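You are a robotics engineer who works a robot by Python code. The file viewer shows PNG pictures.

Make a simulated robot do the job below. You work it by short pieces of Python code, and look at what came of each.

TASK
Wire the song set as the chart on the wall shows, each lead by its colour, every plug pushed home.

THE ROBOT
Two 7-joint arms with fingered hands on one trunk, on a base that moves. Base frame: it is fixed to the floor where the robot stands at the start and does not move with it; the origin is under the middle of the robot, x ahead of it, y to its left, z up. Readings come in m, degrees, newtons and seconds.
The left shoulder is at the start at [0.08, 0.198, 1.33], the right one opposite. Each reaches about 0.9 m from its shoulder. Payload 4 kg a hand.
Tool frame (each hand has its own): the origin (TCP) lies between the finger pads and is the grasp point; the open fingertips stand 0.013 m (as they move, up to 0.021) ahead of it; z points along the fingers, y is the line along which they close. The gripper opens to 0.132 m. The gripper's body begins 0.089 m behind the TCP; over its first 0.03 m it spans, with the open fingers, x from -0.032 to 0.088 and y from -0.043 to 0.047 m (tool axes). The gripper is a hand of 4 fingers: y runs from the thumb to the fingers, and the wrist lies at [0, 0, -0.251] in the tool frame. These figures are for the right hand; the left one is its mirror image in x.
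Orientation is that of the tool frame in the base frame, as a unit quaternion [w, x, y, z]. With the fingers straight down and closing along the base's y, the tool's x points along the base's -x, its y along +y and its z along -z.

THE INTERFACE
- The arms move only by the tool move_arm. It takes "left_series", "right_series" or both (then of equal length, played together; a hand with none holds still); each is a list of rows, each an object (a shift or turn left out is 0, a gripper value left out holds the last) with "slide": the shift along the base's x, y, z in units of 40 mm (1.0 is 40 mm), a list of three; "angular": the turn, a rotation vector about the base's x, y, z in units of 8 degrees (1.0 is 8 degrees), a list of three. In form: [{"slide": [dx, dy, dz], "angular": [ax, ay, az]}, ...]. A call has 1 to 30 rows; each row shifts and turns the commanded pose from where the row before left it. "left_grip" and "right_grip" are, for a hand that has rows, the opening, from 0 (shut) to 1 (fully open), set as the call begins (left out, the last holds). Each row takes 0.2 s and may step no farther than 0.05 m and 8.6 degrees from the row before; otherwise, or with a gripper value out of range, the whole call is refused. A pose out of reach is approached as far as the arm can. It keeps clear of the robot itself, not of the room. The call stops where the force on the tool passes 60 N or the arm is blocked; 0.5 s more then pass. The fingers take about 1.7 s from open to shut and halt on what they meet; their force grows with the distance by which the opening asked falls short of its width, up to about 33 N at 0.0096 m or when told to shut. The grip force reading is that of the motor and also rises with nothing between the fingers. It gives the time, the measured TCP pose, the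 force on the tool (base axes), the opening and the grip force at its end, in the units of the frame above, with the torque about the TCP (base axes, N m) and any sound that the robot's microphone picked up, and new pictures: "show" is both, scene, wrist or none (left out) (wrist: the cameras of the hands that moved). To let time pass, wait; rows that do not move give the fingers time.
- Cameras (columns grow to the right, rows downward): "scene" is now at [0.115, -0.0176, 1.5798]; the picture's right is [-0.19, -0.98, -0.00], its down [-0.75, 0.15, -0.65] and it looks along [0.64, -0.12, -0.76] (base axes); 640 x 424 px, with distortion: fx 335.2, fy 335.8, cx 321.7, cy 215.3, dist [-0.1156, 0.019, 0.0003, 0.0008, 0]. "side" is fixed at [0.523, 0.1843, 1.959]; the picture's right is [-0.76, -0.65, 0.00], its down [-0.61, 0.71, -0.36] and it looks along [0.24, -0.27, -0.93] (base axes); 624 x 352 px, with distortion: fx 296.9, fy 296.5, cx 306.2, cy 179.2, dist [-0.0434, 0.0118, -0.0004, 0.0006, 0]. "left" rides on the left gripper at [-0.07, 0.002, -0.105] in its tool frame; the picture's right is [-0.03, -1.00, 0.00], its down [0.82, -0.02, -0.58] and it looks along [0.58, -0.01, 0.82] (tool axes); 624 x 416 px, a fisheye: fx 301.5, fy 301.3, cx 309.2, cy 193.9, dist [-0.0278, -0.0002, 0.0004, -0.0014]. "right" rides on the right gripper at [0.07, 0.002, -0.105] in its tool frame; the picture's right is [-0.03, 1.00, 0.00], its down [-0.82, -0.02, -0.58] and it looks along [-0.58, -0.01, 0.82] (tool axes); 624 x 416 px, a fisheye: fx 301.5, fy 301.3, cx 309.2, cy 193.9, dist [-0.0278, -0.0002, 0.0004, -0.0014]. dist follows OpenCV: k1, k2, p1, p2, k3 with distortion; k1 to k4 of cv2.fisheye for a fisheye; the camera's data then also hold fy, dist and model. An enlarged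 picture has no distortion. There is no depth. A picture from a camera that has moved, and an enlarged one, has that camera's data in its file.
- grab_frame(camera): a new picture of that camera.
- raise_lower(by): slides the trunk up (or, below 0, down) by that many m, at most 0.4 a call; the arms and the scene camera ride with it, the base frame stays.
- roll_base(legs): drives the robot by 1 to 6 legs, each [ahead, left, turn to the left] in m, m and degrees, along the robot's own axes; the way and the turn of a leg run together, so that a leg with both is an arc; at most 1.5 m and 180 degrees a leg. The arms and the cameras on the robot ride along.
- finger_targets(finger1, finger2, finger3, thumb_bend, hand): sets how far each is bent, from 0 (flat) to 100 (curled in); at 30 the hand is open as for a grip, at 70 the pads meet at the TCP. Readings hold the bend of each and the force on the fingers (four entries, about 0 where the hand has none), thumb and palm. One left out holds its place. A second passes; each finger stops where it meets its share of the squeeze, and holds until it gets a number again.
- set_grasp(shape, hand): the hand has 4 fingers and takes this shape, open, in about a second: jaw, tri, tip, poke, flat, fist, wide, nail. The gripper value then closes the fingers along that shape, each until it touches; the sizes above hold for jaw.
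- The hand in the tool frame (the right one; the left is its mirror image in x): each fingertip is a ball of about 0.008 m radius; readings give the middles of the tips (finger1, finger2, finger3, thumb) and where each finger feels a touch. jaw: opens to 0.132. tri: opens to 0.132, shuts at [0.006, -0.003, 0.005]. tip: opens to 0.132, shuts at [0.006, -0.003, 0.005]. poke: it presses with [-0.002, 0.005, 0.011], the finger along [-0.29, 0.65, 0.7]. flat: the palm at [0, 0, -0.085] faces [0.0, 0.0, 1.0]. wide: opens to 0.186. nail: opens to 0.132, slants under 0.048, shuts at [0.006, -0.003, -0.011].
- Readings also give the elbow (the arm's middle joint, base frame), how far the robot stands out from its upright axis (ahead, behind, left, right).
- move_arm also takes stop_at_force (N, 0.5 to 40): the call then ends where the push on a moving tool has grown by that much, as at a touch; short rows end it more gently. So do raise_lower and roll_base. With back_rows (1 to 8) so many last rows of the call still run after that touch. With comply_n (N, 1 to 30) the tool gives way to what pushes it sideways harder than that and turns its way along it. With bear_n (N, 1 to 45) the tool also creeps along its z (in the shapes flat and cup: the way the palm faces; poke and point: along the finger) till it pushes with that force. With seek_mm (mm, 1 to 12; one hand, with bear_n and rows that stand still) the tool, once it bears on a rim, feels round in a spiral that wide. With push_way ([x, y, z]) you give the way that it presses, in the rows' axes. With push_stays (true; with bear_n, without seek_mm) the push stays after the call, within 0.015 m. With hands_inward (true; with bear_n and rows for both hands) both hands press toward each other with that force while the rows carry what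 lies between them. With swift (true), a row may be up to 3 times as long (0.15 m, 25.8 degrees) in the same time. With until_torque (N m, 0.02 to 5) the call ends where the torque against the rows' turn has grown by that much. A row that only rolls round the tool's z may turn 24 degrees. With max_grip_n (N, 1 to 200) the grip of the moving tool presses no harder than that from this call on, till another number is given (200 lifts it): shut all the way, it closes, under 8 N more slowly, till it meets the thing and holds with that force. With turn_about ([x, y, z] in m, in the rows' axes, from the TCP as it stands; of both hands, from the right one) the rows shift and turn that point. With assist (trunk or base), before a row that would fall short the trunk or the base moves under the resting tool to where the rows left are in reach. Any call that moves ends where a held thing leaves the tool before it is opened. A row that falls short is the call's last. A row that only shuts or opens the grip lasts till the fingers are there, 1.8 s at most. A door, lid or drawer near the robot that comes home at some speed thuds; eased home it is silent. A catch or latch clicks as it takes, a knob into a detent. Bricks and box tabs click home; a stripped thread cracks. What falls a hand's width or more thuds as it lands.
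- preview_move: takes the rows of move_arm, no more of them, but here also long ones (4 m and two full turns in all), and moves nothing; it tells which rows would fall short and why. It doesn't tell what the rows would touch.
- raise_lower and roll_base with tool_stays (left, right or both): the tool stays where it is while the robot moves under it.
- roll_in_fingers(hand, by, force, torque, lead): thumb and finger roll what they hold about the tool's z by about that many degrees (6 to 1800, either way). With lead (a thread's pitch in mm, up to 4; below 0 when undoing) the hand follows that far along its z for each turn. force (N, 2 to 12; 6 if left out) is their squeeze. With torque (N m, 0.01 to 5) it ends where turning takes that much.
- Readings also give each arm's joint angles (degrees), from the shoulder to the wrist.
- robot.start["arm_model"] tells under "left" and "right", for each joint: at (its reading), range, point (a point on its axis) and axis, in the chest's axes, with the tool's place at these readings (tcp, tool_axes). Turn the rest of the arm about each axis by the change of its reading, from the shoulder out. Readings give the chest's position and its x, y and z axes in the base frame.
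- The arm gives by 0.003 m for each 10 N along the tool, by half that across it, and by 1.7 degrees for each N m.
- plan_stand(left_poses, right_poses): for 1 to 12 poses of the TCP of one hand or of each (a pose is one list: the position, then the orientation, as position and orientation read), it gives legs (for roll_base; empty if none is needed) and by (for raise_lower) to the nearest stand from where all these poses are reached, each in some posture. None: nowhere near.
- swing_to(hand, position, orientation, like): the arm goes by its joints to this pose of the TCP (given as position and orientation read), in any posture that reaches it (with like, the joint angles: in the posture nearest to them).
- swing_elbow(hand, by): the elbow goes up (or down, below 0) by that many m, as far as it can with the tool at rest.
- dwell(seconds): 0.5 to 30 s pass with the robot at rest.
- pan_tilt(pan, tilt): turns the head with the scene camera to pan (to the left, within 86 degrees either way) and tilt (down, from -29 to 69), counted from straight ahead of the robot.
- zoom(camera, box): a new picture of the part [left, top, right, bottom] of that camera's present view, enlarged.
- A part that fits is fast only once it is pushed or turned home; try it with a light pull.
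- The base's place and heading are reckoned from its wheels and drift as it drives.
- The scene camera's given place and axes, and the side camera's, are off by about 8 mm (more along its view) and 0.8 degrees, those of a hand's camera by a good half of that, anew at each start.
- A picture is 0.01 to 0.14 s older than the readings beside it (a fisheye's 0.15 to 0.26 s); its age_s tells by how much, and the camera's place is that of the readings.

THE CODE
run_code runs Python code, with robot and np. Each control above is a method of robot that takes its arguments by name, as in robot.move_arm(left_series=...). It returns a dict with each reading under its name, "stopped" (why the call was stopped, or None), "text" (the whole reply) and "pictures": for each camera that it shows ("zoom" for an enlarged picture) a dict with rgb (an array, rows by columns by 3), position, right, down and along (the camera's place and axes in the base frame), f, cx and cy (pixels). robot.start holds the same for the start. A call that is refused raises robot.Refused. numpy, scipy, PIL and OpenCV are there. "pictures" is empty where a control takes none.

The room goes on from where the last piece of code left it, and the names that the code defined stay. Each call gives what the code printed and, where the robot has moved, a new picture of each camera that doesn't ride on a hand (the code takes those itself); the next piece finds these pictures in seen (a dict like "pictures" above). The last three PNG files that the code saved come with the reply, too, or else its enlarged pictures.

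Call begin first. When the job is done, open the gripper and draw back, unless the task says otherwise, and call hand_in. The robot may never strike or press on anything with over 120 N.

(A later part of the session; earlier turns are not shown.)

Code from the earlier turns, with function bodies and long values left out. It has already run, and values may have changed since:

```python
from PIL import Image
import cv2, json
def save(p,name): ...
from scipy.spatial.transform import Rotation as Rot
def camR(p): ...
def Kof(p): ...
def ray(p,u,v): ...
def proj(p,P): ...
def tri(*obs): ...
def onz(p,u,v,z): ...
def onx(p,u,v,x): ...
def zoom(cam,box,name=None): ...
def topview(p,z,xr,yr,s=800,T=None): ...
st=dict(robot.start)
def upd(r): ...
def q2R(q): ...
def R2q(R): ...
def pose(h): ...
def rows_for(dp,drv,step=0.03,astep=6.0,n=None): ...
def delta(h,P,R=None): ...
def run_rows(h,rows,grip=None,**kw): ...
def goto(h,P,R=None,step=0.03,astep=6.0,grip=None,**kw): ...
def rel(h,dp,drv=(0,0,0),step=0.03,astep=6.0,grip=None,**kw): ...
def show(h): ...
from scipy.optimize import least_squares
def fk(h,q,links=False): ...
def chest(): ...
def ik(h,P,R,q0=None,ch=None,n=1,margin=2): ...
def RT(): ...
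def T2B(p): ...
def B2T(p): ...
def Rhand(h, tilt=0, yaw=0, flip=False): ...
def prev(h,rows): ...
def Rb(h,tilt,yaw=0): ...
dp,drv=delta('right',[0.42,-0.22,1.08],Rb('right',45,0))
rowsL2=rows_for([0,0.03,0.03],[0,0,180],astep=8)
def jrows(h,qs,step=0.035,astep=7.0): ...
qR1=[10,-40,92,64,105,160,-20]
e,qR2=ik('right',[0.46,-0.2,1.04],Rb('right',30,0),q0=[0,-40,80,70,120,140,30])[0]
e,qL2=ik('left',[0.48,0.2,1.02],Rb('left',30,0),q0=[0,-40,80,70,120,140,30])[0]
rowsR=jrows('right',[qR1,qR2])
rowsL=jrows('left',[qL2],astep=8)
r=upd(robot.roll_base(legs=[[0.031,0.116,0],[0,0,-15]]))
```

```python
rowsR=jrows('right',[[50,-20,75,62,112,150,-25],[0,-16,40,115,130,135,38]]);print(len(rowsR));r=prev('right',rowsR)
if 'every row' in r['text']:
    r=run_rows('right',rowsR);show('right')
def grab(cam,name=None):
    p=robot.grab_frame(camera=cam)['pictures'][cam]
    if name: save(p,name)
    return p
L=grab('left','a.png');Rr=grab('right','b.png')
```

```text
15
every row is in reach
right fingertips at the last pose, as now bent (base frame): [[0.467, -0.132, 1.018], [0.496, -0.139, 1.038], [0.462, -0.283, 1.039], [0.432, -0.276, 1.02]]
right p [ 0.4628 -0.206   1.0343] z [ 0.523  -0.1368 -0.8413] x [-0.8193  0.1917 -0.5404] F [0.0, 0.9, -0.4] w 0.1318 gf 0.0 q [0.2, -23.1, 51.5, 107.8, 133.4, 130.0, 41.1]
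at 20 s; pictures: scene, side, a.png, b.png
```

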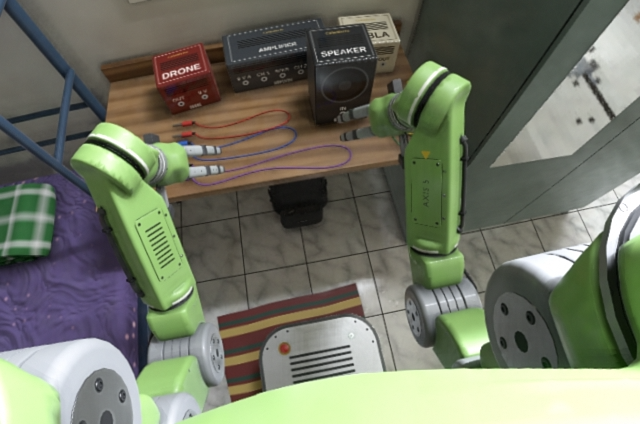

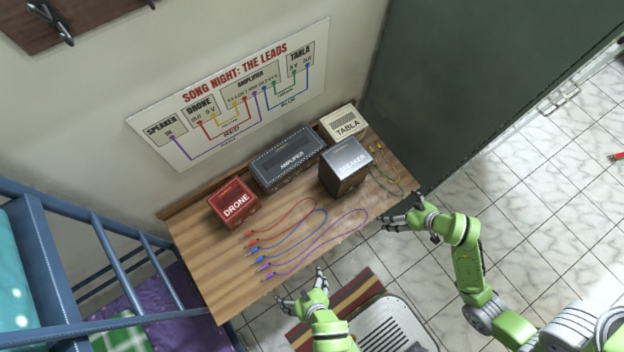

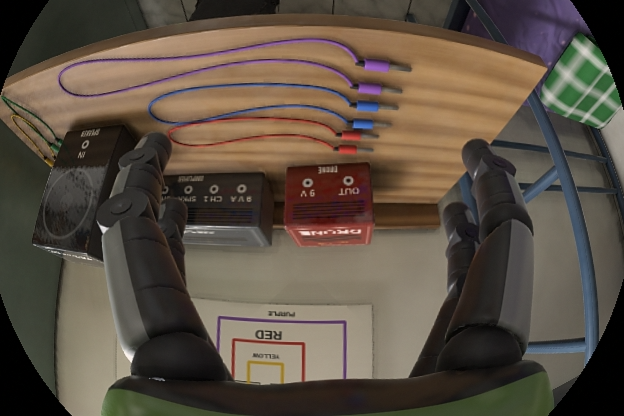

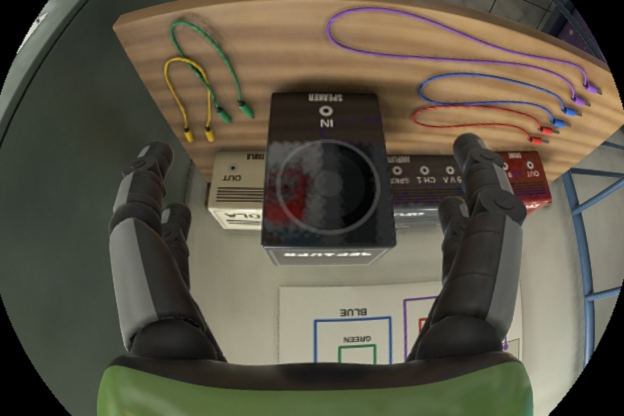

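```python
p=zoom('left',[310,45,430,170],'a.png')
def still(h,grip=None,n=1,**kw): return run_rows(h,rows_for([0,0,0],[0,0,0],n=n),grip,**kw)
ims=[]
for sh in('jaw','tri','tip','nail'):
    upd(robot.set_grasp(shape=sh,hand='left'))
    for g in(0.3,0.11):
        still('left',g);print(sh,g,st['left_width'],st['left_bend'],st['left_fingertips'])
    ims.append(grab('left')['rgb'])
Image.fromarray(np.vstack([np.hstack(ims[:2]),np.hstack(ims[2:])]).astype(np.uint8)).save('b.png')
```

```text
jaw 0.3 0.0395 [58.0, 58.0, 58.0, 58.0] [[-0.0181, 0.0268, 0.0059], [0.0183, 0.0278, 0.0057], [0.0179, -0.0283, 0.0054], [-0.0183, -0.029, 0.005]]
jaw 0.11 0.0122 [72.0, 71.0, 71.0, 67.0] [[-0.018, 0.0055, 0.0026], [0.0175, 0.0064, 0.0028], [0.0178, -0.0076, 0.0017], [-0.018, -0.01, 0.0029]]
tri 0.3 0.0382 [58.0, 58.0, 58.0, 58.0] [[-0.0183, 0.0276, 0.0051], [0.0182, 0.0273, 0.006], [0.0179, -0.0265, 0.0046], [-0.0185, -0.0278, 0.0049]]
tri 0.11 0.0145 [67.0, 67.0, 66.0, 65.0] [[-0.0178, 0.0141, 0.0055], [0.0186, 0.0141, 0.0038], [0.0182, -0.0136, 0.0049], [-0.0178, -0.014, 0.0052]]
tip 0.3 0.0399 [58.0, 58.0, 58.0, 57.0] [[-0.0175, 0.0273, 0.0047], [0.018, 0.027, 0.0053], [0.0179, -0.0276, 0.0044], [-0.0177, -0.029, 0.0052]]
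tip 0.11 0.0155 [67.0, 67.0, 67.0, 65.0] [[-0.0177, 0.0145, 0.005], [0.0178, 0.0135, 0.0044], [0.0174, -0.0139, 0.0054], [-0.0188, -0.0154, 0.0039]]
nail 0.3 0.0383 [63.0, 63.0, 63.0, 47.0] [[-0.0183, 0.0261, -0.0112], [0.0183, 0.0257, -0.0111], [0.0178, -0.027, -0.0117], [-0.0174, -0.0264, -0.0103]]
nail 0.11 0.0131 [71.0, 71.0, 71.0, 56.0] [[-0.0172, 0.0146, -0.0113], [0.0181, 0.0155, -0.0105], [0.0171, -0.0153, -0.0113], [-0.018, -0.0157, -0.0103]]
at 38 s; pictures: scene, side, a.png, b.png
```

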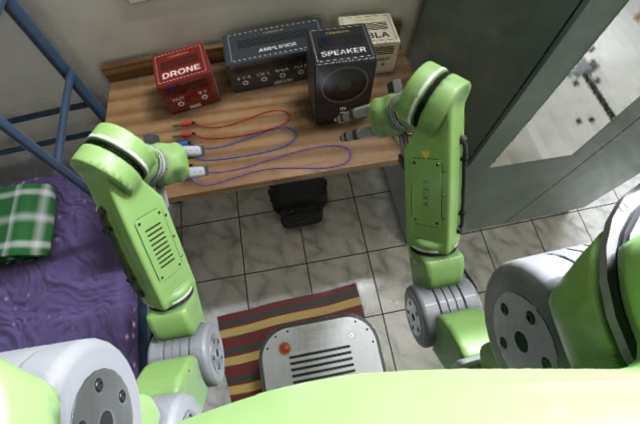

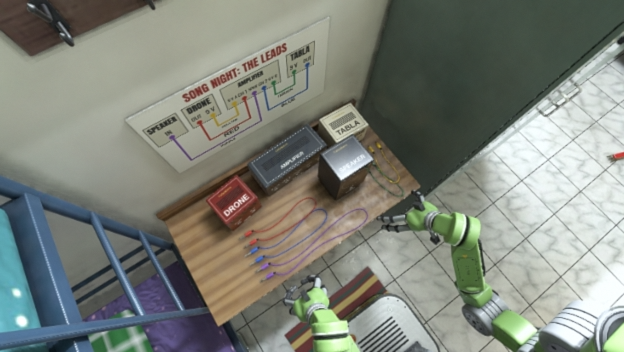

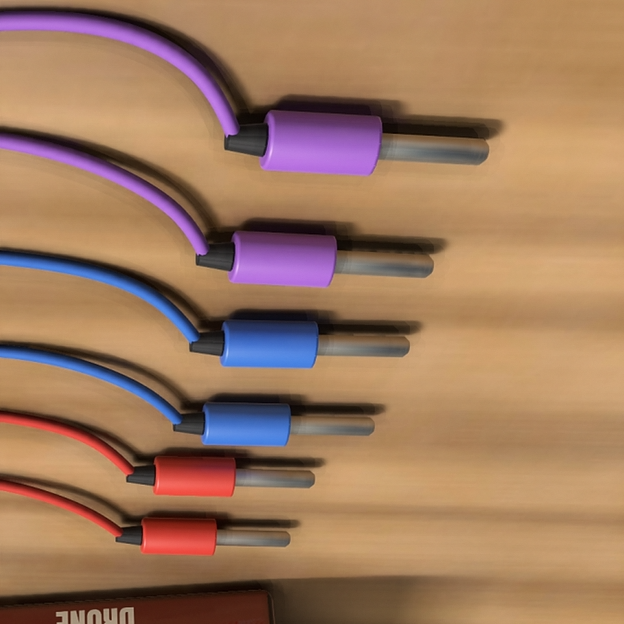

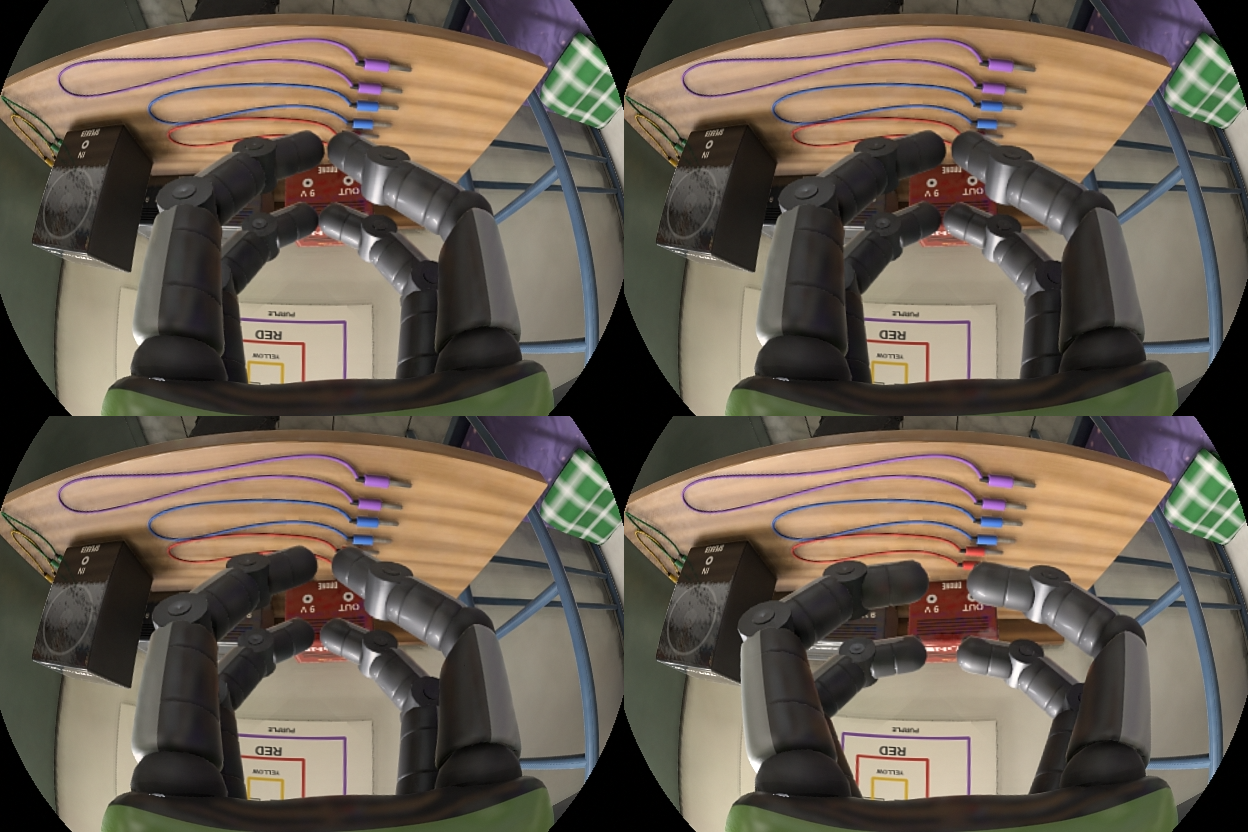

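```python
upd(robot.set_grasp(shape='jaw',hand='left'))
for b in(0,10,20):
    upd(robot.finger_targets(finger1=b,finger2=60,finger3=60,thumb_bend=b,hand='left'));print(b,st['left_bend'],st['left_fingertips'],st['left_width'])
grab('left','a.png')
upd(robot.set_grasp(shape='jaw',hand='left'))
upd(robot.raise_lower(by=0.06))
r=upd(robot.roll_base(legs=[[0.24,0,0]]));print(r['text'])
r=upd(robot.pan_tilt(pan=0,tilt=55))
```

```text
0 [0.0, 57.0, 57.0, 27.0] [[-0.0174, 0.1024, -0.014], [0.0188, 0.0277, 0.008], [0.0182, -0.0287, 0.0071], [-0.0188, -0.0983, -0.0094]] 0.1871
10 [10.0, 60.0, 60.0, 25.0] [[-0.0185, 0.0951, -0.0059], [0.0186, 0.0244, 0.0056], [0.0184, -0.0253, 0.0049], [-0.0176, -0.0964, -0.0071]] 0.1752
20 [20.0, 60.0, 60.0, 31.0] [[-0.0178, 0.0845, -0.0001], [0.0186, 0.0244, 0.0056], [0.0184, -0.0253, 0.0049], [-0.0178, -0.0863, -0.0005]] 0.1557
time: 46.6
left_position: [0.7728, 0.1217, 1.0811]
left_orientation: [0.036, 0.957, -0.131, 0.256]
left_ft_force: [-1.1, -0.5, 0.3]
left_ft_torque: [0.0, -0.02, 0.01]
left_width: 0.1317
left_grasp_force: 0.1
left_shape: jaw
left_bend: [30.0, 30.0, 30.0, 30.0]
left_finger forces: [0.0, 0.0, 0.1, 0.0, 0.1, 0.0]
left_fingertips: [[-0.0183, 0.0751, 0.0048], [0.0179, 0.0738, 0.0054], [0.0172, -0.0738, 0.0052], [-0.0179, -0.0739, 0.0057]]
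left_joint angles: [1.0, -15.5, 36.2, 119.1, 125.3, 141.9, 33.8]
left_elbow: [0.4367, 0.2099, 1.0901]
right_position: [0.6882, -0.2676, 1.0958]
right_orientation: [0.281, 0.112, 0.952, -0.039]
right_ft_force: [-0.4, 0.4, -0.4]
right_ft_torque: [-0.04, 0.04, -0.01]
right_width: 0.1318
right_grasp_force: 0.1
right_shape: jaw
right_bend: [30.0, 30.0, 30.0, 30.0]
right_finger forces: [0.1, 0.0, 0.0, 0.1, 0.0, 0.1]
right_fingertips: [[0.0178, 0.0741, 0.005], [-0.0185, 0.0742, 0.0052], [-0.0176, -0.0735, 0.005], [0.0186, -0.0739, 0.005]]
right_joint angles: [0.2, -23.5, 52.2, 107.6, 133.4, 129.9, 41.2]
right_elbow: [0.3289, -0.171, 1.112]
trunk travel left (down, up): [-0.805, 0.035]
robot x, y, heading: [0.2598, 0.0533, -15.3]
stands out: [0.529, 0.275, 0.284, 0.281]
chest position: [0.2587, 0.0538, 1.3943]
chest axes: [[0.9646, -0.2637, 0.0017], [0.2637, 0.9646, 0.0], [-0.0016, 0.0004, 1.0]]
head pan, tilt: [-12.0, 66.1]
at 48 s; pictures: scene, side, a.png
```

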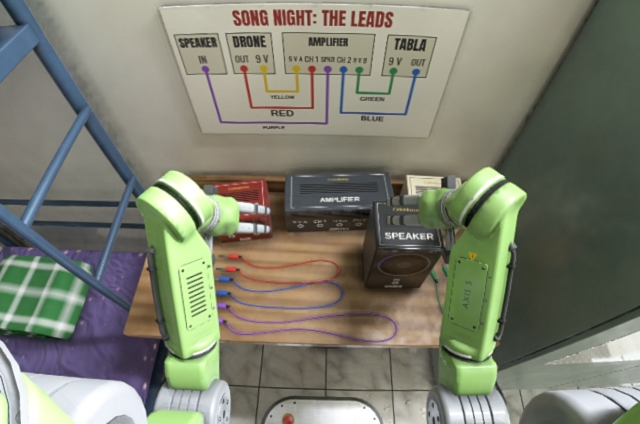

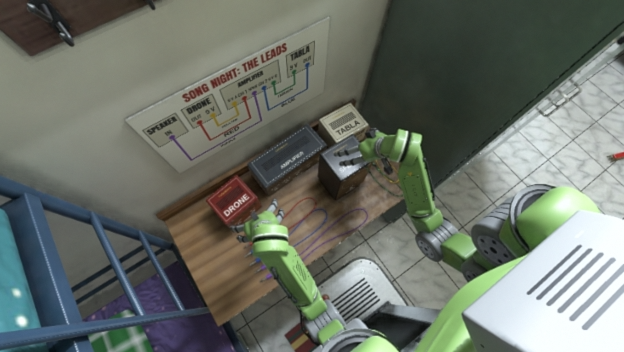

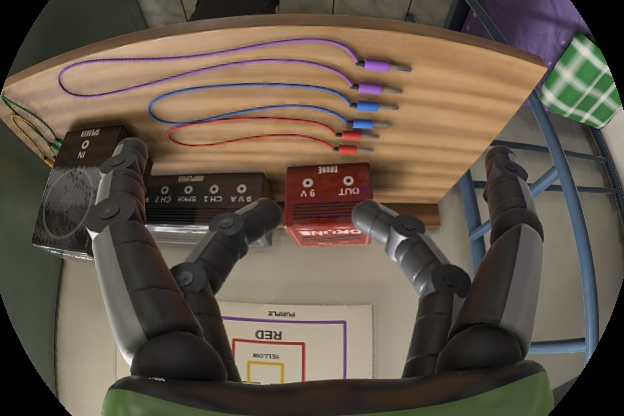

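```python
def showT(h):
    p,R=pose(h);Rt=RT().T@R
    print(h,'pT',B2T(p),'zT',Rt[:,2],'xT',Rt[:,0],'FT',B2T(st[h+'_ft_force']).round(1),'w',st[h+'_width'],'q',st[h+'_joint angles'],'chest',round(st['chest position'][2],3))
class Short(Exception): pass
def check(h,rows):
    t=robot.preview_move(**{h+'_series':rows[:30]})['text']
    if 'every row is in reach' not in t: raise Short(t)
def gT(h,p,tilt=0,yaw=0,R=None,step=0.03,astep=6.0,chk=True,grip=None,**kw):
    dp,drv=delta(h,T2B(p),Rhand(h,tilt,yaw) if R is None else R)
    rows=rows_for(dp,drv,step,astep)
    if chk: check(h,rows)
    r=run_rows(h,rows,grip,**kw)
    if 'out of reach' in r['text']: print([l for l in r['text'].split('\n') if 'out of reach' in l])
    return r
def snap(h,name=None):
    p=grab(h,name);p['pose']=pose(h);p['hand']=h;p['tips']=np.array(st[h+'_fingertips']);return p
def mosaic(ps,name,cols=2):
    ims=[np.asarray(p['rgb'] if isinstance(p,dict) else p).astype(np.uint8) for p in ps]
    H=max(i.shape[0] for i in ims);W=max(i.shape[1] for i in ims);rows=-(-len(ims)//cols)
    M=np.zeros((H*rows,W*cols,3),np.uint8)
    for k,i in enumerate(ims): M[k//cols*H:k//cols*H+i.shape[0],k%cols*W:k%cols*W+i.shape[1]]=i
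    Image.fromarray(M).save(name)
VL=[]
for p,t,y in [([0.72,0.33,0.95],15,0),([0.74,0.33,0.89],10,0),([0.74,0.18,0.90],15,-20),([0.70,0.18,0.93],25,25),([0.70,0.42,0.93],20,-35),([0.68,0.36,0.92],15,55)]:
    try:
        gT('left',p,t,y);showT('left');robot.dwell(seconds=0.5);VL.append(snap('left'))
    except Short as e: print(p,e)
mosaic(VL,'a.png')
```

```text
left pT [0.7191 0.3292 0.9477] zT [ 0.2604 -0.0036 -0.9655] xT [0.9655 0.0013 0.2604] FT [-0.1  0.2  0. ] w 0.1317 q [2.7, -8.6, 22.5, 105.1, 133.6, 130.5, 40.6] chest 1.395
left pT [0.7408 0.331  0.8903] zT [ 0.1746  0.0009 -0.9846] xT [0.9846 0.0001 0.1746] FT [ 0.8 -0.1 -1.6] w 0.1317 q [2.5, -0.8, 16.0, 93.6, 138.1, 122.3, 45.7] chest 1.395
left pT [0.7412 0.177  0.9015] zT [ 0.2422 -0.0879 -0.9662] xT [ 0.9081 -0.33    0.2577] FT [ 0.6 -0.5  0.9] w 0.1317 q [-17.6, -0.3, 15.8, 94.4, 141.5, 116.6, 49.1] chest 1.395
left pT [0.7005 0.1813 0.9292] zT [ 0.3871  0.1803 -0.9042] xT [0.8195 0.3821 0.4271] FT [ 0.9 -1.2  0.1] w 0.1317 q [-32.1, -7.4, 16.4, 104.6, 116.5, 122.2, 99.2] chest 1.395
left pT [0.6977 0.421  0.9302] zT [ 0.2804 -0.1913 -0.9406] xT [ 0.7706 -0.5395  0.3394] FT [0.1 0.  0.7] w 0.1317 q [26.6, -9.7, 24.8, 98.8, 150.8, 129.8, -12.5] chest 1.394
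left pT [0.6806 0.3601 0.9219] zT [ 0.1516  0.2054 -0.9669] xT [0.5542 0.7923 0.2552] FT [-1.4 -0.1 -0.9] w 0.1317 q [-1.2, -11.1, 20.2, 105.7, 117.8, 134.0, 92.4] chest 1.394
at 65 s; pictures: scene, side, a.png
```

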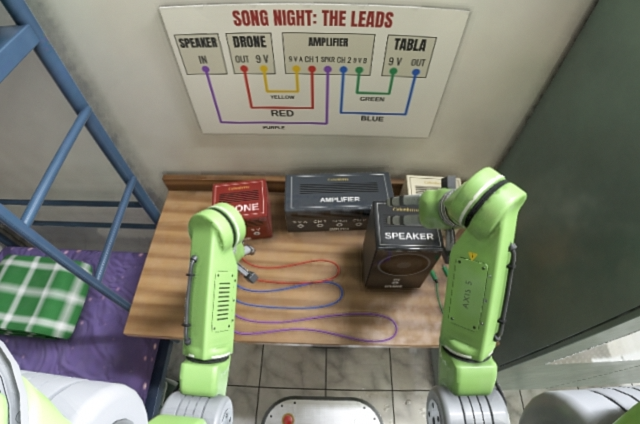

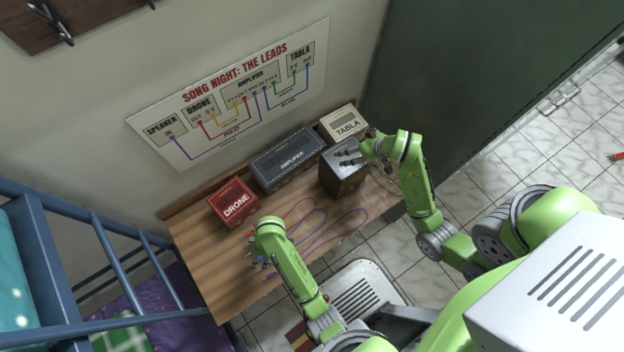

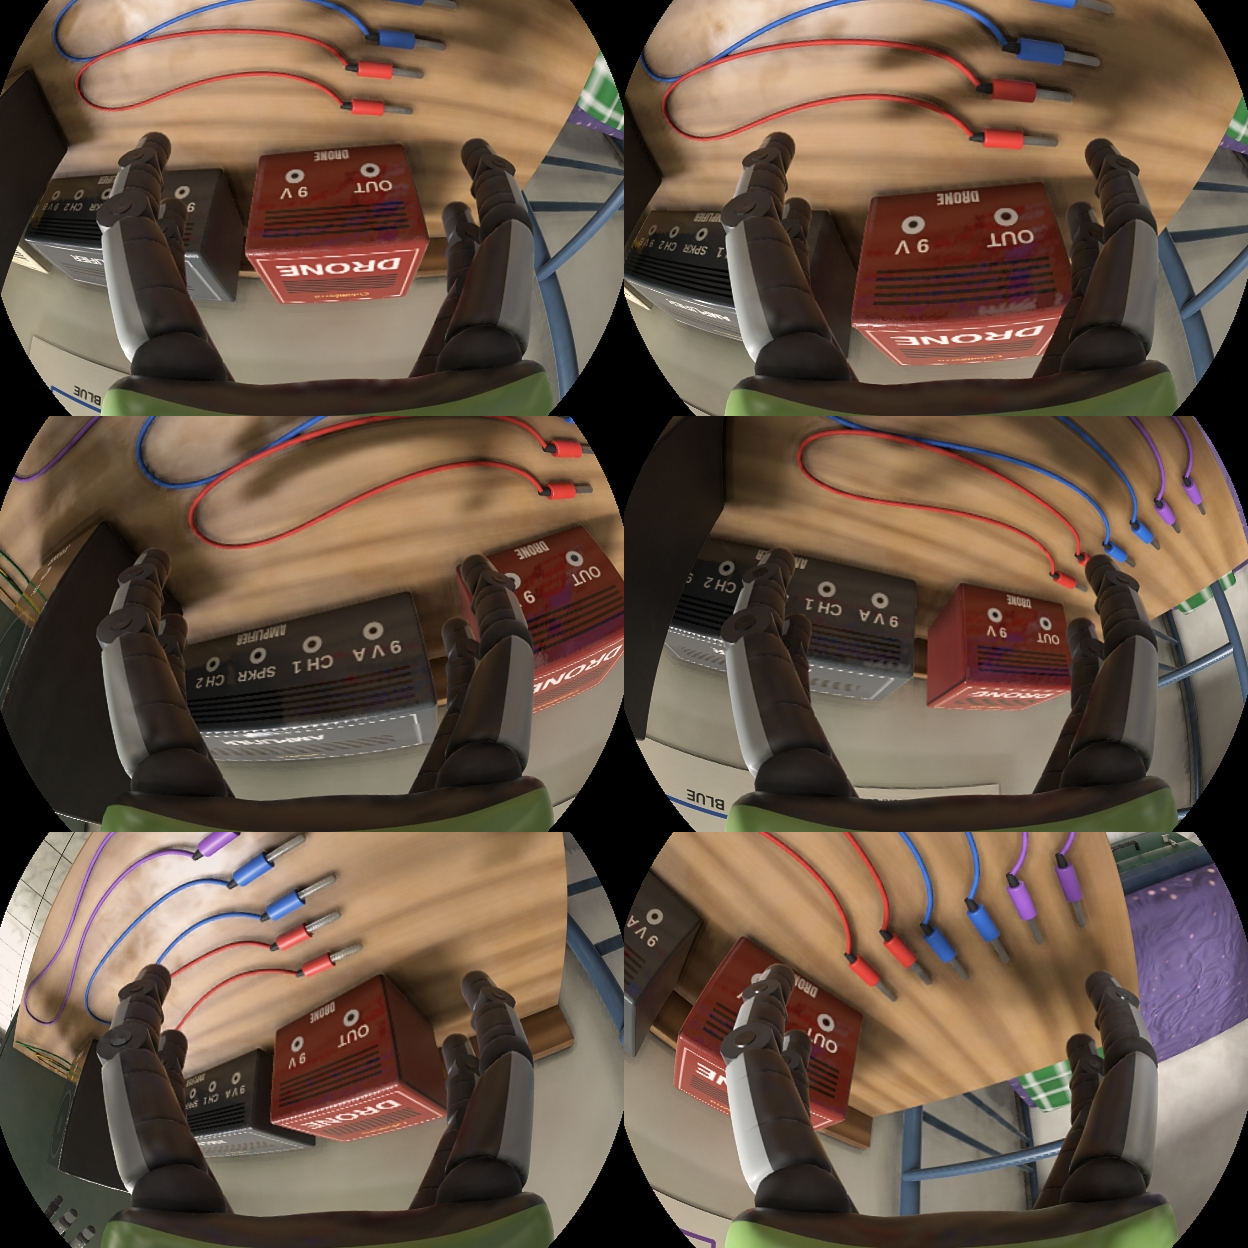

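```python
from scipy import ndimage as ndi
def crop(img,u,v,r,k=6):
    M=np.array([[1/k,0,u-r],[0,1/k,v-r]],float)
    return cv2.warpAffine(np.asarray(img).astype(np.uint8),M,(2*r*k+1,2*r*k+1),flags=cv2.INTER_CUBIC|cv2.WARP_INVERSE_MAP,borderMode=cv2.BORDER_REPLICATE)
def ring_center(img,u,v,r=14,k=6):
    c=crop(img,u,v,r,k).astype(float);g=c.min(2)
    yy,xx=np.mgrid[:g.shape[0],:g.shape[1]];d=np.hypot(xx-r*k,yy-r*k)/k
    hi=np.percentile(g[d<r*0.6],92);lo=np.percentile(g,25)
    m=ndi.binary_fill_holes(g>(hi+lo)/2);lab,n=ndi.label(m)
    best=min(range(1,n+1),key=lambda i:d[lab==i].min()-1e-4*(lab==i).sum())
    hull=cv2.convexHull(np.argwhere(lab==best)[:,::-1].astype(np.int32));mm=cv2.moments(hull)
    return np.array([mm['m10']/mm['m00']/k+u-r,mm['m01']/mm['m00']/k+v-r])
def colmask(c,col):
    hsv=cv2.cvtColor(c.astype(np.uint8),cv2.COLOR_RGB2HSV).astype(int);H,S,V=hsv[...,0],hsv[...,1],hsv[...,2]
    if col=='red': return ((H<6)|(H>172))&(S>120)&(V>70)
    if col=='blue': return (H>98)&(H<120)&(S>90)&(V>45)
    if col=='purple': return (H>125)&(H<155)&(S>70)&(V>45)
    if col=='green': return (H>55)&(H<90)&(S>90)&(V>35)
    if col=='yellow': return (H>17)&(H<32)&(S>165)&(V>70)
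def blob_center(img,u,v,col,r=32,k=4,op=None):
    c=crop(img,u,v,r,k);m=ndi.binary_fill_holes(colmask(c,col))
    dt=ndi.distance_transform_edt(m);yy,xx=np.mgrid[:m.shape[0],:m.shape[1]];d=np.hypot(xx-r*k,yy-r*k)/k
    rad=dt[d<5].max()*0.45
    m2=ndi.distance_transform_edt(~(dt>rad))<=rad
    lab,n=ndi.label(m2);best=min(range(1,n+1),key=lambda i:d[lab==i].min())
    y,x=ndi.center_of_mass(lab==best);return np.array([x/k+u-r,y/k+v-r])
G=[dict(dOUT=(370,170),d9V=(294,176),a9VA=(183,192),red1=(368,107),red2=(376,71),blue1=(397,40),aCH2=(80,194),a9VB=(56,195)),
dict(dOUT=(381,216),d9V=(289,225),aSPKR=(77,234),aCH2=(50,231),a9VB=(29,228),red1=(380,139),red2=(390,91),blue1=(417,51)),
dict(dOUT=(574,142),a9VA=(373,214),aCH1=(312,228),aSPKR=(258,239),aCH2=(212,248),red1=(563,75),red2=(568,33)),
dict(a9VA=(255,184),aCH1=(202,173),aCH2=(102,152),d9V=(370,199),dOUT=(421,207),red1=(440,165),blue1=(493,137),blue2=(520,118),purple1=(544,100),purple2=(570,80)),
dict(dOUT=(350,186),d9V=(297,211),a9VA=(235,247),aCH1=(212,254),red1=(316,133),red2=(292,107),blue1=(285,73),blue2=(253,37)),
dict(dOUT=(201,191),a9VA=(30,84),red1=(241,140),red2=(277,120),blue1=(313,112),blue2=(360,92),purple1=(397,70),purple2=(445,51))]
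def refine(views,G):
    obs=[]
    for p,g in zip(views,G):
        for n,(u,v) in g.items():
            col=n[:-1] if n[:-1] in('red','blue','purple','green','yellow') else None
            uv=blob_center(p['rgb'],u,v,col) if col else ring_center(p['rgb'],u,v)
            if np.linalg.norm(uv-[u,v])>3.5: print('far',n,uv,(u,v));continue
            obs.append((p,n,uv))
    return obs
OBS=refine(VL,G)
CAL={'left':np.zeros(6),'right':np.zeros(6)}
def corr(p,cal=None,h=None):
    cal=CAL[h or p['hand']] if cal is None else cal
    R=camR(p);q=dict(p);q['position']=np.array(p['position'])+R@cal[:3];R2=R@Rot.from_rotvec(cal[3:]).as_matrix()
    q['right'],q['down'],q['along']=R2.T;return q
def bundle(obs,hands=('left',),fixcal=False):
    names=sorted({n for _,n,_ in obs if sum(1 for o in obs if o[1]==n)>1});obs=[o for o in obs if o[1] in names]
    X0=np.array([tri(*[(corr(p),*uv) for p,m,uv in obs if m==n])[0] for n in names]);k=6*len(hands)
    def f(x):
        cal=dict(CAL);cal.update({h:x[6*i:6*i+6] for i,h in enumerate(hands)});X=x[k:].reshape(-1,3)
        e=[proj(corr(p,cal[p['hand']]),X[names.index(n)])[0]-uv for p,n,uv in obs]
        return np.r_[np.ravel(e)/0.7,np.ravel([np.r_[cal[h][:3]/0.004,cal[h][3:]/0.008] for h in hands])]
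    s=least_squares(f,np.r_[np.ravel([CAL[h] for h in hands]),X0.ravel()],x_scale=0.001,loss='soft_l1')
    e=s.fun[:2*len(obs)].reshape(-1,2)*0.7;print('rms px',np.sqrt((e**2).mean()),'max',np.abs(e).max())
    cov=np.sqrt(np.diag(np.linalg.inv(s.jac.T@s.jac)))
    for i,h in enumerate(hands): CAL[h]=s.x[6*i:6*i+6];print(h,'cal mm',CAL[h][:3]*1e3,'deg',np.degrees(CAL[h][3:]),'sd',cov[6*i:6*i+3]*1e3,np.degrees(cov[6*i+3:6*i+6]))
    return {n:B2T(x) for n,x in zip(names,s.x[k:].reshape(-1,3))},e
PT,e=bundle(OBS)
for n,x in PT.items(): print(n,x)
```

```text
far red2 [290.1445 102.641 ] (292, 107)
far blue1 [281.8393  70.8341] (285, 73)
far blue1 [316.3048 113.5866] (313, 112)
rms px 0.32327536547688723 max 1.9852195924694913
left cal mm [-3.5218 -1.7287 -2.9032] deg [ 0.0101 -0.1874  0.2332] sd [0.6376 1.5939 1.546 ] [0.1534 0.1242 0.0962]
a9VA [0.8557 0.192  0.8395]
a9VB [ 0.8673 -0.0269  0.8402]
aCH1 [0.8583 0.1372 0.8396]
aCH2 [0.8646 0.0274 0.8397]
aSPKR [0.8621 0.0817 0.8393]
blue1 [0.7017 0.3915 0.8087]
blue2 [0.6633 0.3916 0.809 ]
d9V [0.8288 0.3134 0.8394]
dOUT [0.8185 0.3827 0.8392]
purple1 [0.629  0.3881 0.8102]
purple2 [0.5905 0.3899 0.8105]
red1 [0.7692 0.3768 0.8089]
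red2 [0.7309 0.3782 0.8086]
at 65 s; pictures: none, as the robot has not moved
```

```python
gT('left',[0.72,0.355,0.87],0,90,grip=0.2);still('left',0.2,n=3);showT('left');print(st['left_fingertips'],st['left_bend'])
def zsnap(h,box,name=None):
    p=zoom(h,box,name);p['pose']=pose(h);p['hand']=h;p['tips']=np.array(st[h+'_fingertips']);return p
def tipsB(p): return p['pose'][0]+p['tips']@p['pose'][1].T
def over(p,pts=(),balls=True,k=2,lines=()):
    im=cv2.resize(np.asarray(p['rgb']).astype(np.uint8),None,fx=k,fy=k,interpolation=cv2.INTER_CUBIC);q=p.get('_c') or corr(p)
    def px(P): return tuple(np.round(((proj(q,P)[0]+.5)*k-.5)*16).astype(int).tolist())
    if balls:
        for t in tipsB(p):
            d=t-q['position'];d/=np.linalg.norm(d);a=np.cross(d,[1,0.3,0.1]);a/=np.linalg.norm(a);b=np.cross(d,a)
            cv2.polylines(im,[np.array([px(t+0.008*(a*np.cos(s)+b*np.sin(s))) for s in np.linspace(0,6.28,30)],np.int32)],True,(0,255,0),1,cv2.LINE_AA,4)
    for P in pts: cv2.circle(im,px(T2B(P)),40,(0,255,255),1,cv2.LINE_AA,4)
    for A,B in lines: cv2.polylines(im,[np.array([px(T2B(np.array(A)+(np.array(B)-A)*s)) for s in np.linspace(0,1,12)],np.int32)],False,(255,255,0),1,cv2.LINE_AA,4)
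    return im
P1=snap('left');Image.fromarray(over(P1,PT.values())).save('a.png')
print({k:v for k,v in P1.items() if k!='rgb'})
```

```text
left pT [0.7191 0.354  0.8687] zT [-0.0067  0.0077 -0.9999] xT [-0.0008  1.      0.0077] FT [ 0.8 -0.3  0.8] w 0.0262 q [5.5, 5.5, 10.4, 89.2, 130.4, 133.2, 125.6] chest 1.394
[[-0.0176, 0.0194, 0.0051], [0.019, 0.0193, 0.0054], [0.0186, -0.0195, 0.0047], [-0.0185, -0.0212, 0.0047]] [63.0, 63.0, 63.0, 62.0]
{'position': array([0.7695, 0.0877, 0.9729]), 'right': array([-0.9727,  0.2318,  0.0051]), 'down': array([0.1912, 0.7893, 0.5837]), 'along': array([ 0.1314,  0.5687, -0.812 ]), 'f': 301.5, 'cx': 309.2, 'cy': 193.9, 'fy': 301.3, 'dist': array([-0.0278, -0.0002,  0.0004, -0.0014]), 'model': 'fisheye', 'age_s': 0.169, 'pose': (array([0.7862, 0.1558, 0.8687]), array([[ 0.2581,  0.9661, -0.0045],
       [ 0.9661, -0.258 ,  0.0092],
       [ 0.0077, -0.0067, -0.9999]])), 'hand': 'left', 'tips': array([[-0.0176,  0.0194,  0.0051],
       [ 0.019 ,  0.0193,  0.0054],
       [ 0.0186, -0.0195,  0.0047],
       [-0.0185, -0.0212,  0.0047]])}
at 67 s; pictures: scene, side, a.png
```

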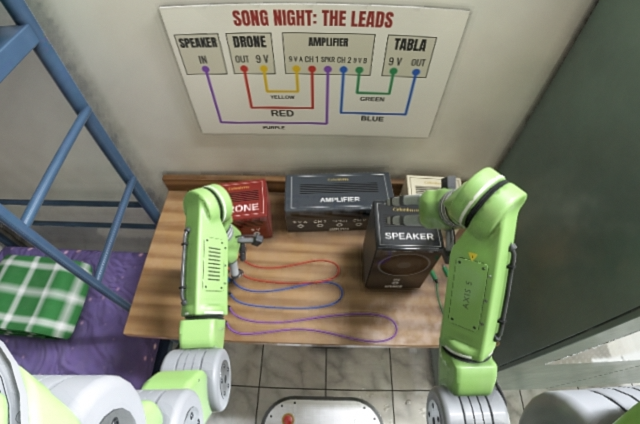

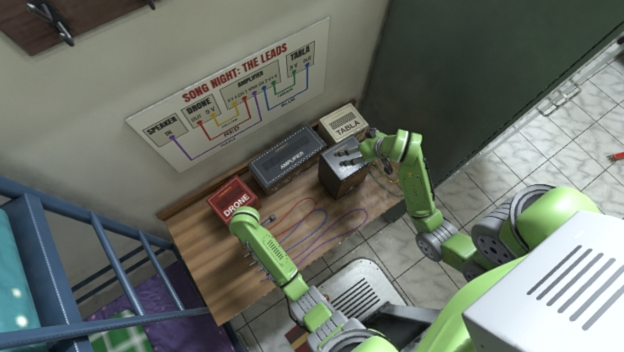

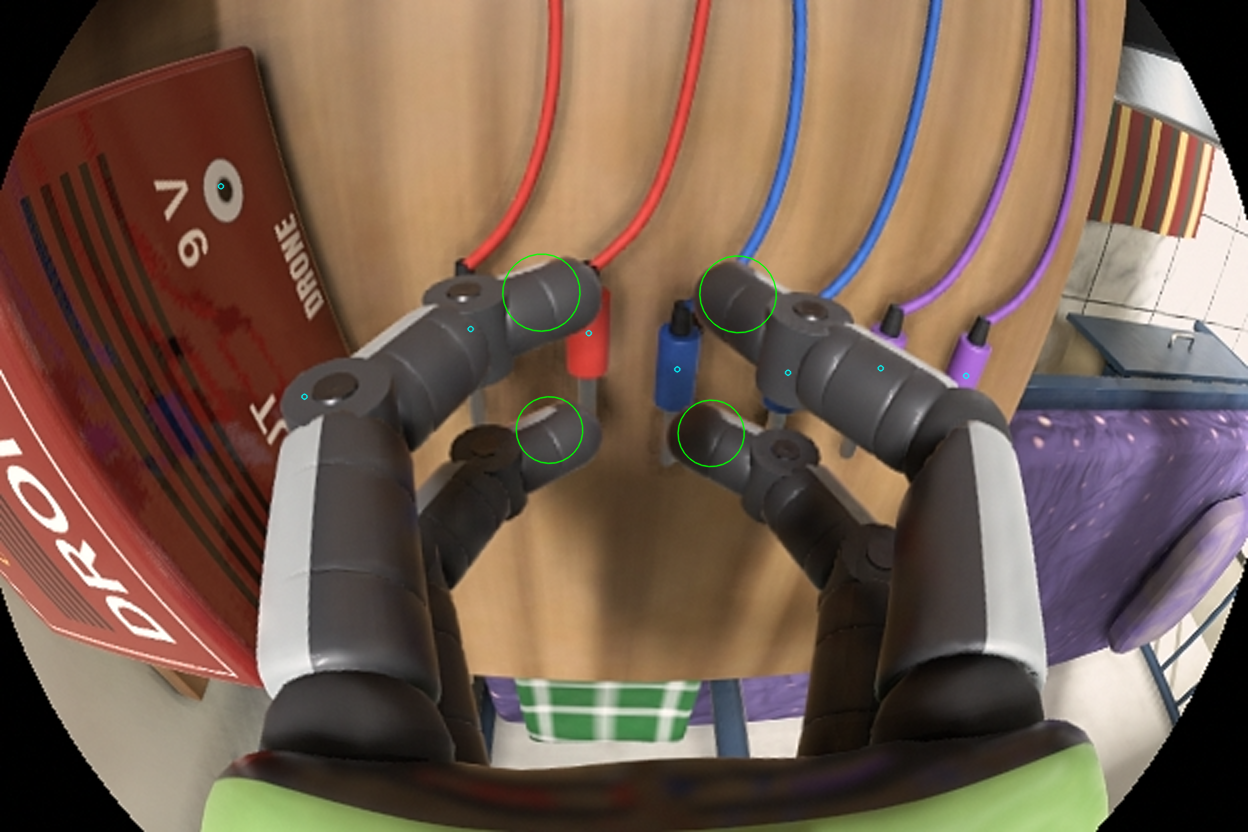

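```python
def toolplane(p,u,v,axis,val):
    o,d=ray(corr(p),u,v);P,R=p['pose'];o=R.T@(o-P);d=R.T@d;return o+d*(val-o[axis])/d[axis]
for uv in[(335,388),(283,405),(463,292),(425,292),(258,660),(1030,480),(1045,660),(810,310)]:
    print(uv,toolplane(P1,uv[0]/2,uv[1]/2,0,-0.026))
still('left',1.0,n=2)
gT('left',[0.70,0.375,0.87],0,90)
Z1=zsnap('left',[240,100,400,260],'a.png');P2=snap('left','c.png')
Z2=zsnap('left',[60,30,140,110],'b.png')
```

```text
(335, 388) [-0.026   0.0437 -0.042 ]
(283, 405) [-0.026   0.0506 -0.0463]
(463, 292) [-0.026   0.031  -0.0121]
(425, 292) [-0.026   0.0383 -0.0119]
(258, 660) [-0.026   0.0365 -0.0851]
(1030, 480) [-0.026  -0.0511 -0.06  ]
(1045, 660) [-0.026  -0.039  -0.0861]
(810, 310) [-0.026  -0.0299 -0.016 ]
at 70 s; pictures: scene, side, a.png, c.png, b.png
```

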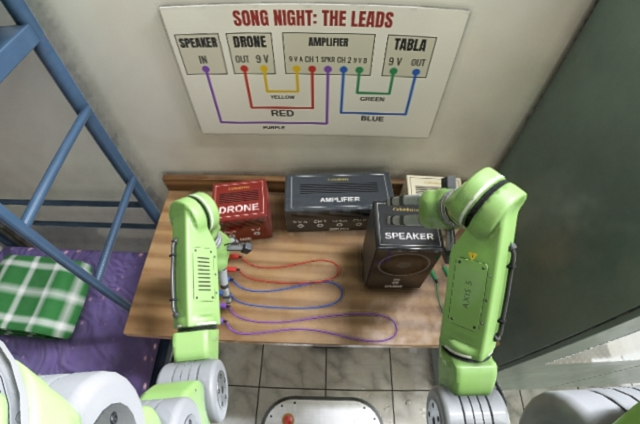

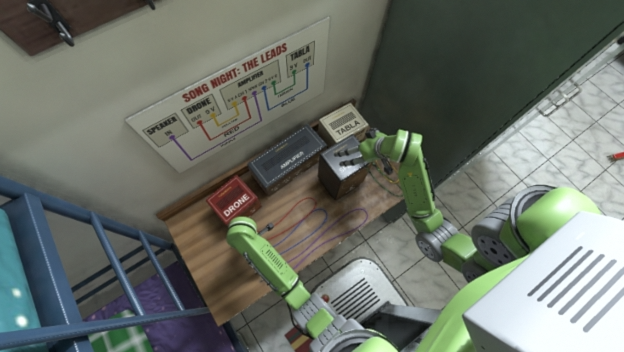

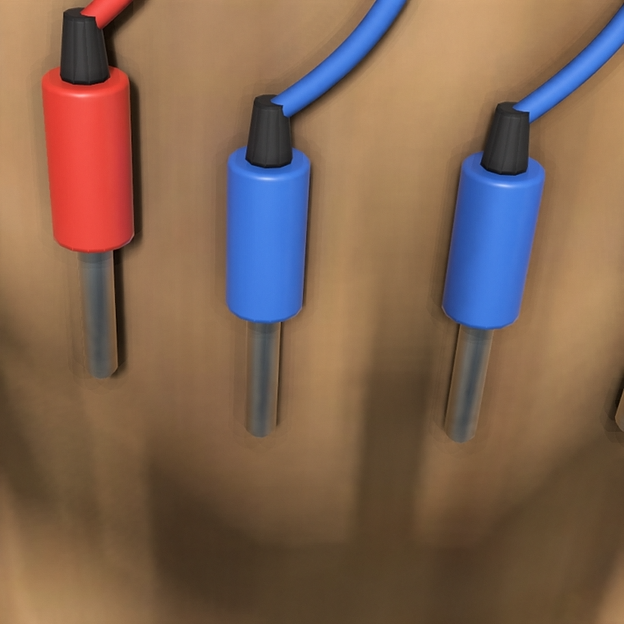

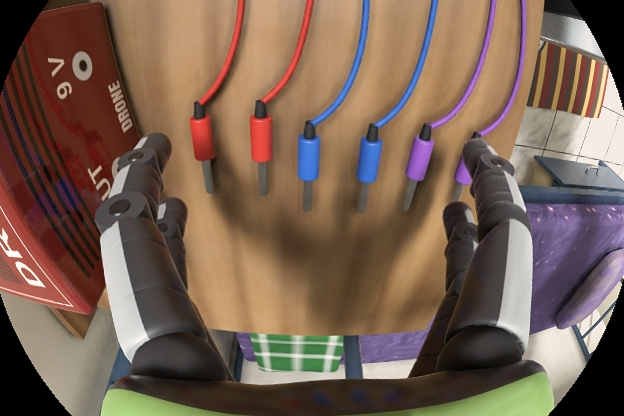

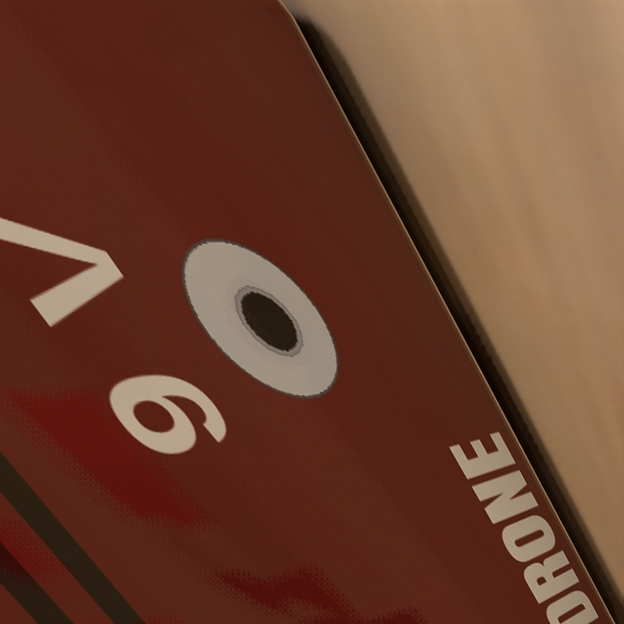

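```python
def dirT(yaw,pitch=0):
    y,p=np.radians([yaw,pitch]);return np.array([np.cos(y)*np.cos(p),np.sin(y)*np.cos(p),np.sin(p)])
def cylpts(c,d,s0,s1,r,n=36):
    a=np.cross(d,[0.01,0.02,1]);a/=np.linalg.norm(a);b=np.cross(d,a);t=np.linspace(0,2*np.pi,n,endpoint=False)
    ring=r*(np.outer(np.cos(t),a)+np.outer(np.sin(t),b));return np.r_[c+d*s0+ring,c+d*s1+ring]
from scipy.spatial import ConvexHull
def hulldist(uv,pts):
    E=ConvexHull(uv).equations;return (pts@E[:,:2].T+E[:,2]).max(1)
def bodyedge(p,c0,col,k=None):
    q=corr(p);uv=proj(q,T2B(c0))[0];sc=p['f']/np.linalg.norm(T2B(c0)-q['position'])
    r=int(sc*0.03);k=max(1,int(round(6000/sc)));c=crop(p['rgb'],uv[0],uv[1],r,k)
    m=ndi.binary_fill_holes(ndi.binary_closing(colmask(c,col),iterations=2));rad=0.003*sc*k
    core=ndi.distance_transform_edt(m)>rad;lab,n=ndi.label(core);yy,xx=np.mgrid[:m.shape[0],:m.shape[1]];d=np.hypot(xx-r*k,yy-r*k)
    best=min(range(1,n+1),key=lambda i:d[lab==i].min());m2=(ndi.distance_transform_edt(lab!=best)<=rad*1.45)&m
    h=cv2.convexHull(np.argwhere(m2)[:,::-1].astype(np.int32));mm=np.zeros(m.shape,np.uint8);cv2.fillConvexPoly(mm,h,1)
    ct=cv2.findContours(mm,cv2.RETR_EXTERNAL,cv2.CHAIN_APPROX_NONE)[0][0][:,0]
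    return ct[::max(1,len(ct)//120)]/k+uv-r
DIM={'L':0.027,'r':0.007}
def fitplug(ps,c0,yaw0,col,z=None,dims=False,freez=False,L=None,r=None):
    c0=np.array(c0,float);z=c0[2] if z is None else z;L=L or DIM['L'];r=r or DIM['r']
    E=[(corr(p),bodyedge(p,c0,col),p['f']/np.linalg.norm(T2B(c0)-p['position'])) for p in ps]
    def f(x):
        c=np.array([x[0],x[1],z+x[5]*freez]);l=L+x[3]*dims;rr=r+x[4]*dims
        P=T2B(cylpts(c,dirT(x[2]*1e3),-l/2,l/2,rr))
        return np.r_[np.concatenate([hulldist(proj(q,P),e)/sc*1e3 for q,e,sc in E]),x[3:]*10]
    s=least_squares(f,[c0[0],c0[1],yaw0*1e-3,0,0,0],x_scale=1e-3,diff_step=None,loss='soft_l1',f_scale=0.3);x=s.x
    out=np.array([x[0],x[1],z+x[5]*freez]),x[2]*1e3
    print(col,'c',out[0],'yaw %.1f'%out[1],'L %.4f r %.4f'%(L+x[3]*dims,r+x[4]*dims),'rms mm %.2f'%np.sqrt(np.mean(s.fun**2)));return out
PL={}
for n in('red1','red2','blue1','blue2','purple1'):
    PL[n]=fitplug([P2]+([VL[1],VL[0]] if n[0]=='r' or n=='blue1' else [VL[5]]),PT[n],90,n[:-1],dims=True,freez=True)
fitplug([Z1],PT['blue1'],90,'blue',dims=True)
for uv in[(269,102),(261,433),(247,400),(278,400)]: print(B2T(onz(corr(Z1),*uv,0.809)))
```

```text
red c [0.7715 0.3778 0.8055] yaw 88.8 L 0.0278 r 0.0068 rms mm 0.31
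red c [0.7325 0.379  0.8047] yaw 89.4 L 0.0278 r 0.0068 rms mm 0.34
blue c [0.7028 0.3926 0.8049] yaw 89.9 L 0.0272 r 0.0065 rms mm 0.28
blue c [0.6637 0.3929 0.8056] yaw 89.2 L 0.0268 r 0.0066 rms mm 0.16
purple c [0.629  0.39   0.8058] yaw 87.2 L 0.0269 r 0.0068 rms mm 0.19
blue c [0.7025 0.3917 0.8087] yaw 89.5 L 0.0254 r 0.0066 rms mm 0.16
[0.7025 0.3672 0.809 ]
[0.7025 0.4336 0.809 ]
[0.7053 0.4258 0.809 ]
[0.6995 0.4256 0.809 ]
at 70 s; pictures: none, as the robot has not moved
```

```python
gT('left',[0.69,0.40,0.86],0,90,grip=0.18)
gT('left',[0.69,0.49,0.835],0,90)
def tipsT(h):
    P,R=pose(h);return B2T(P+np.array(st[h+'_fingertips'])@R.T)
showT('left');print(tipsT('left'))
r=rel('left',[0,0,-0.035],step=0.0015,stop_at_force=2.5);showT('left');print(tipsT('left'));print(r['text'])
```

```text
left pT [0.6904 0.4903 0.8363] zT [-0.0016  0.0012 -1.    ] xT [-0.0036  1.      0.0012] FT [-0.1 -0.4  0.7] w 0.0208 q [25.5, 7.6, 7.7, 83.9, 137.4, 122.9, 112.3] chest 1.394
[[0.7006 0.4719 0.8331]
 [0.7012 0.5086 0.8331]
 [0.6791 0.5083 0.8334]
 [0.6747 0.4719 0.8326]]
STOPPED: stopped in row 17 (left hand): the force on the tool changed by as much as was asked; the commanded pose now lies on the row's line, as far along as the tool got
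left pT [0.6894 0.4904 0.8147] zT [-0.0004  0.0028 -1.    ] xT [-0.0008  1.      0.0028] FT [ 0.8 -0.4  1.4] w 0.023 q [25.6, 8.8, 5.4, 81.1, 140.8, 116.9, 115.5] chest 1.394
[[0.7095 0.4727 0.8094]
 [0.708  0.5083 0.8097]
 [0.6697 0.5091 0.81  ]
 [0.6701 0.4722 0.8095]]
time: 76.1
left_position: [0.7928, 0.2953, 0.8147]
left_orientation: [-0.001, 0.793, 0.609, 0.001]
left_ft_force: [0.7, -0.6, 1.4]
left_ft_torque: [-0.02, 0.01, -0.04]
left_width: 0.023
left_grasp_force: 0.1
left_shape: jaw
left_bend: [63.0, 63.0, 63.0, 63.0]
left_finger forces: [0.0, 0.0, 0.0, 0.1, 0.1, 0.0]
left_fingertips: [[-0.0178, 0.0201, 0.0052], [0.0178, 0.0187, 0.005], [0.0187, -0.0196, 0.0048], [-0.0182, -0.0193, 0.0052]]
left_joint angles: [25.6, 8.8, 5.4, 81.1, 140.8, 116.9, 115.5]
left_elbow: [0.492, 0.2437, 1.0742]
right_position: [0.6916, -0.2676, 1.0943]
right_orientation: [0.279, 0.111, 0.953, -0.04]
right_ft_force: [0.4, 0.0, -0.1]
right_ft_torque: [-0.01, 0.01, 0.03]
right_width: 0.1318
right_grasp_force: 0.1
right_shape: jaw
right_bend: [30.0, 30.0, 30.0, 30.0]
right_finger forces: [0.0, 0.1, 0.1, 0.0, 0.1, 0.0]
right_fingertips: [[0.0178, 0.0741, 0.005], [-0.0185, 0.0742, 0.0052], [-0.0176, -0.0735, 0.005], [0.0186, -0.0739, 0.005]]
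right_joint angles: [0.2, -23.5, 52.2, 107.5, 133.4, 130.0, 41.2]
right_elbow: [0.3294, -0.1694, 1.1104]
left joints allow a turn about the tool's z of: [290.0, -50.0]
trunk travel left (down, up): [-0.804, 0.036]
robot x, y, heading: [0.2601, 0.0532, -15.3]
stands out: [0.533, 0.275, 0.432, 0.28]
chest position: [0.2627, 0.0538, 1.3944]
chest axes: [[0.9646, -0.2636, -0.0018], [0.2636, 0.9646, -0.0005], [0.0018, 0.0, 1.0]]
head pan, tilt: [0.0, 55.0]
stopped in row 17 (left hand): the force on the tool changed by as much as was asked; the commanded pose now lies on the row's line, as far along as the tool got
at 76 s; pictures: scene, side
```

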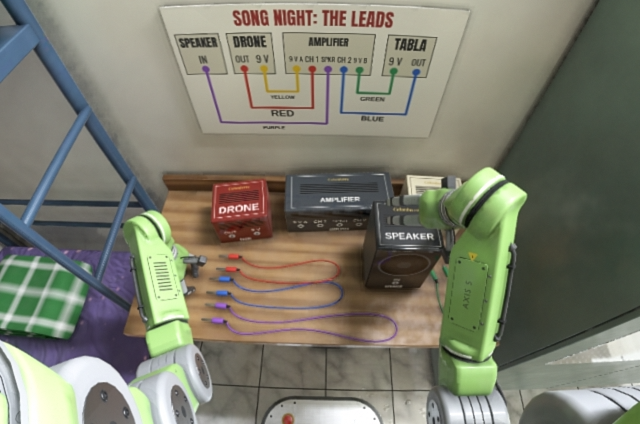

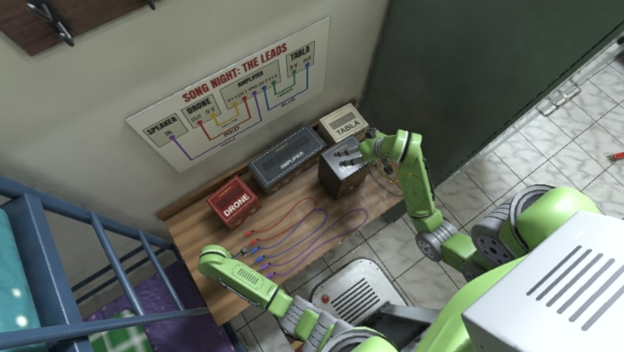

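```python
def FT(h): return B2T(st[h+'_ft_force']).round(1)
def dwell(s=0.5): return upd(robot.dwell(seconds=s))
for i in range(8):
    dwell(0.6);print(pose('left')[0][2],FT('left'),st['left_finger forces'],tipsT('left')[:,2])
    if FT('left')[2]>4: break
    rel('left',[0,0,-0.0006])
rel('left',[0,0,0.01]);dwell(0.6);print(FT('left'))
```

```text
0.8148 [ 0.  -0.1 -0.1] [0.1, 0.0, 0.0, 0.0, 0.0, 0.0] [0.8095 0.8098 0.8092 0.8096]
0.8145 [-0.1  0.3  1.8] [0.8, 0.1, 0.7, 0.0, 0.1, 0.0] [0.8092 0.8095 0.8097 0.8093]
0.8145 [ 0.4 -0.3  3.2] [0.9, 0.0, 1.5, 0.0, 0.1, 0.2] [0.8096 0.8098 0.8086 0.8093]
0.8144 [0.1 0.2 2.4] [0.7, 0.0, 1.5, 0.1, 0.1, 0.0] [0.8095 0.8097 0.8091 0.8092]
0.8143 [0.2 0.6 2.7] [2.4, 0.6, 0.0, 0.0, 0.1, 0.1] [0.8094 0.8097 0.809  0.809 ]
0.8139 [-0.1 -1.8  5.2] [1.3, 0.1, 3.0, 0.1, 0.0, 0.0] [0.8089 0.8092 0.8086 0.8087]
[-0.4 -0.3 -0.4]
at 84 s; pictures: scene, side
```

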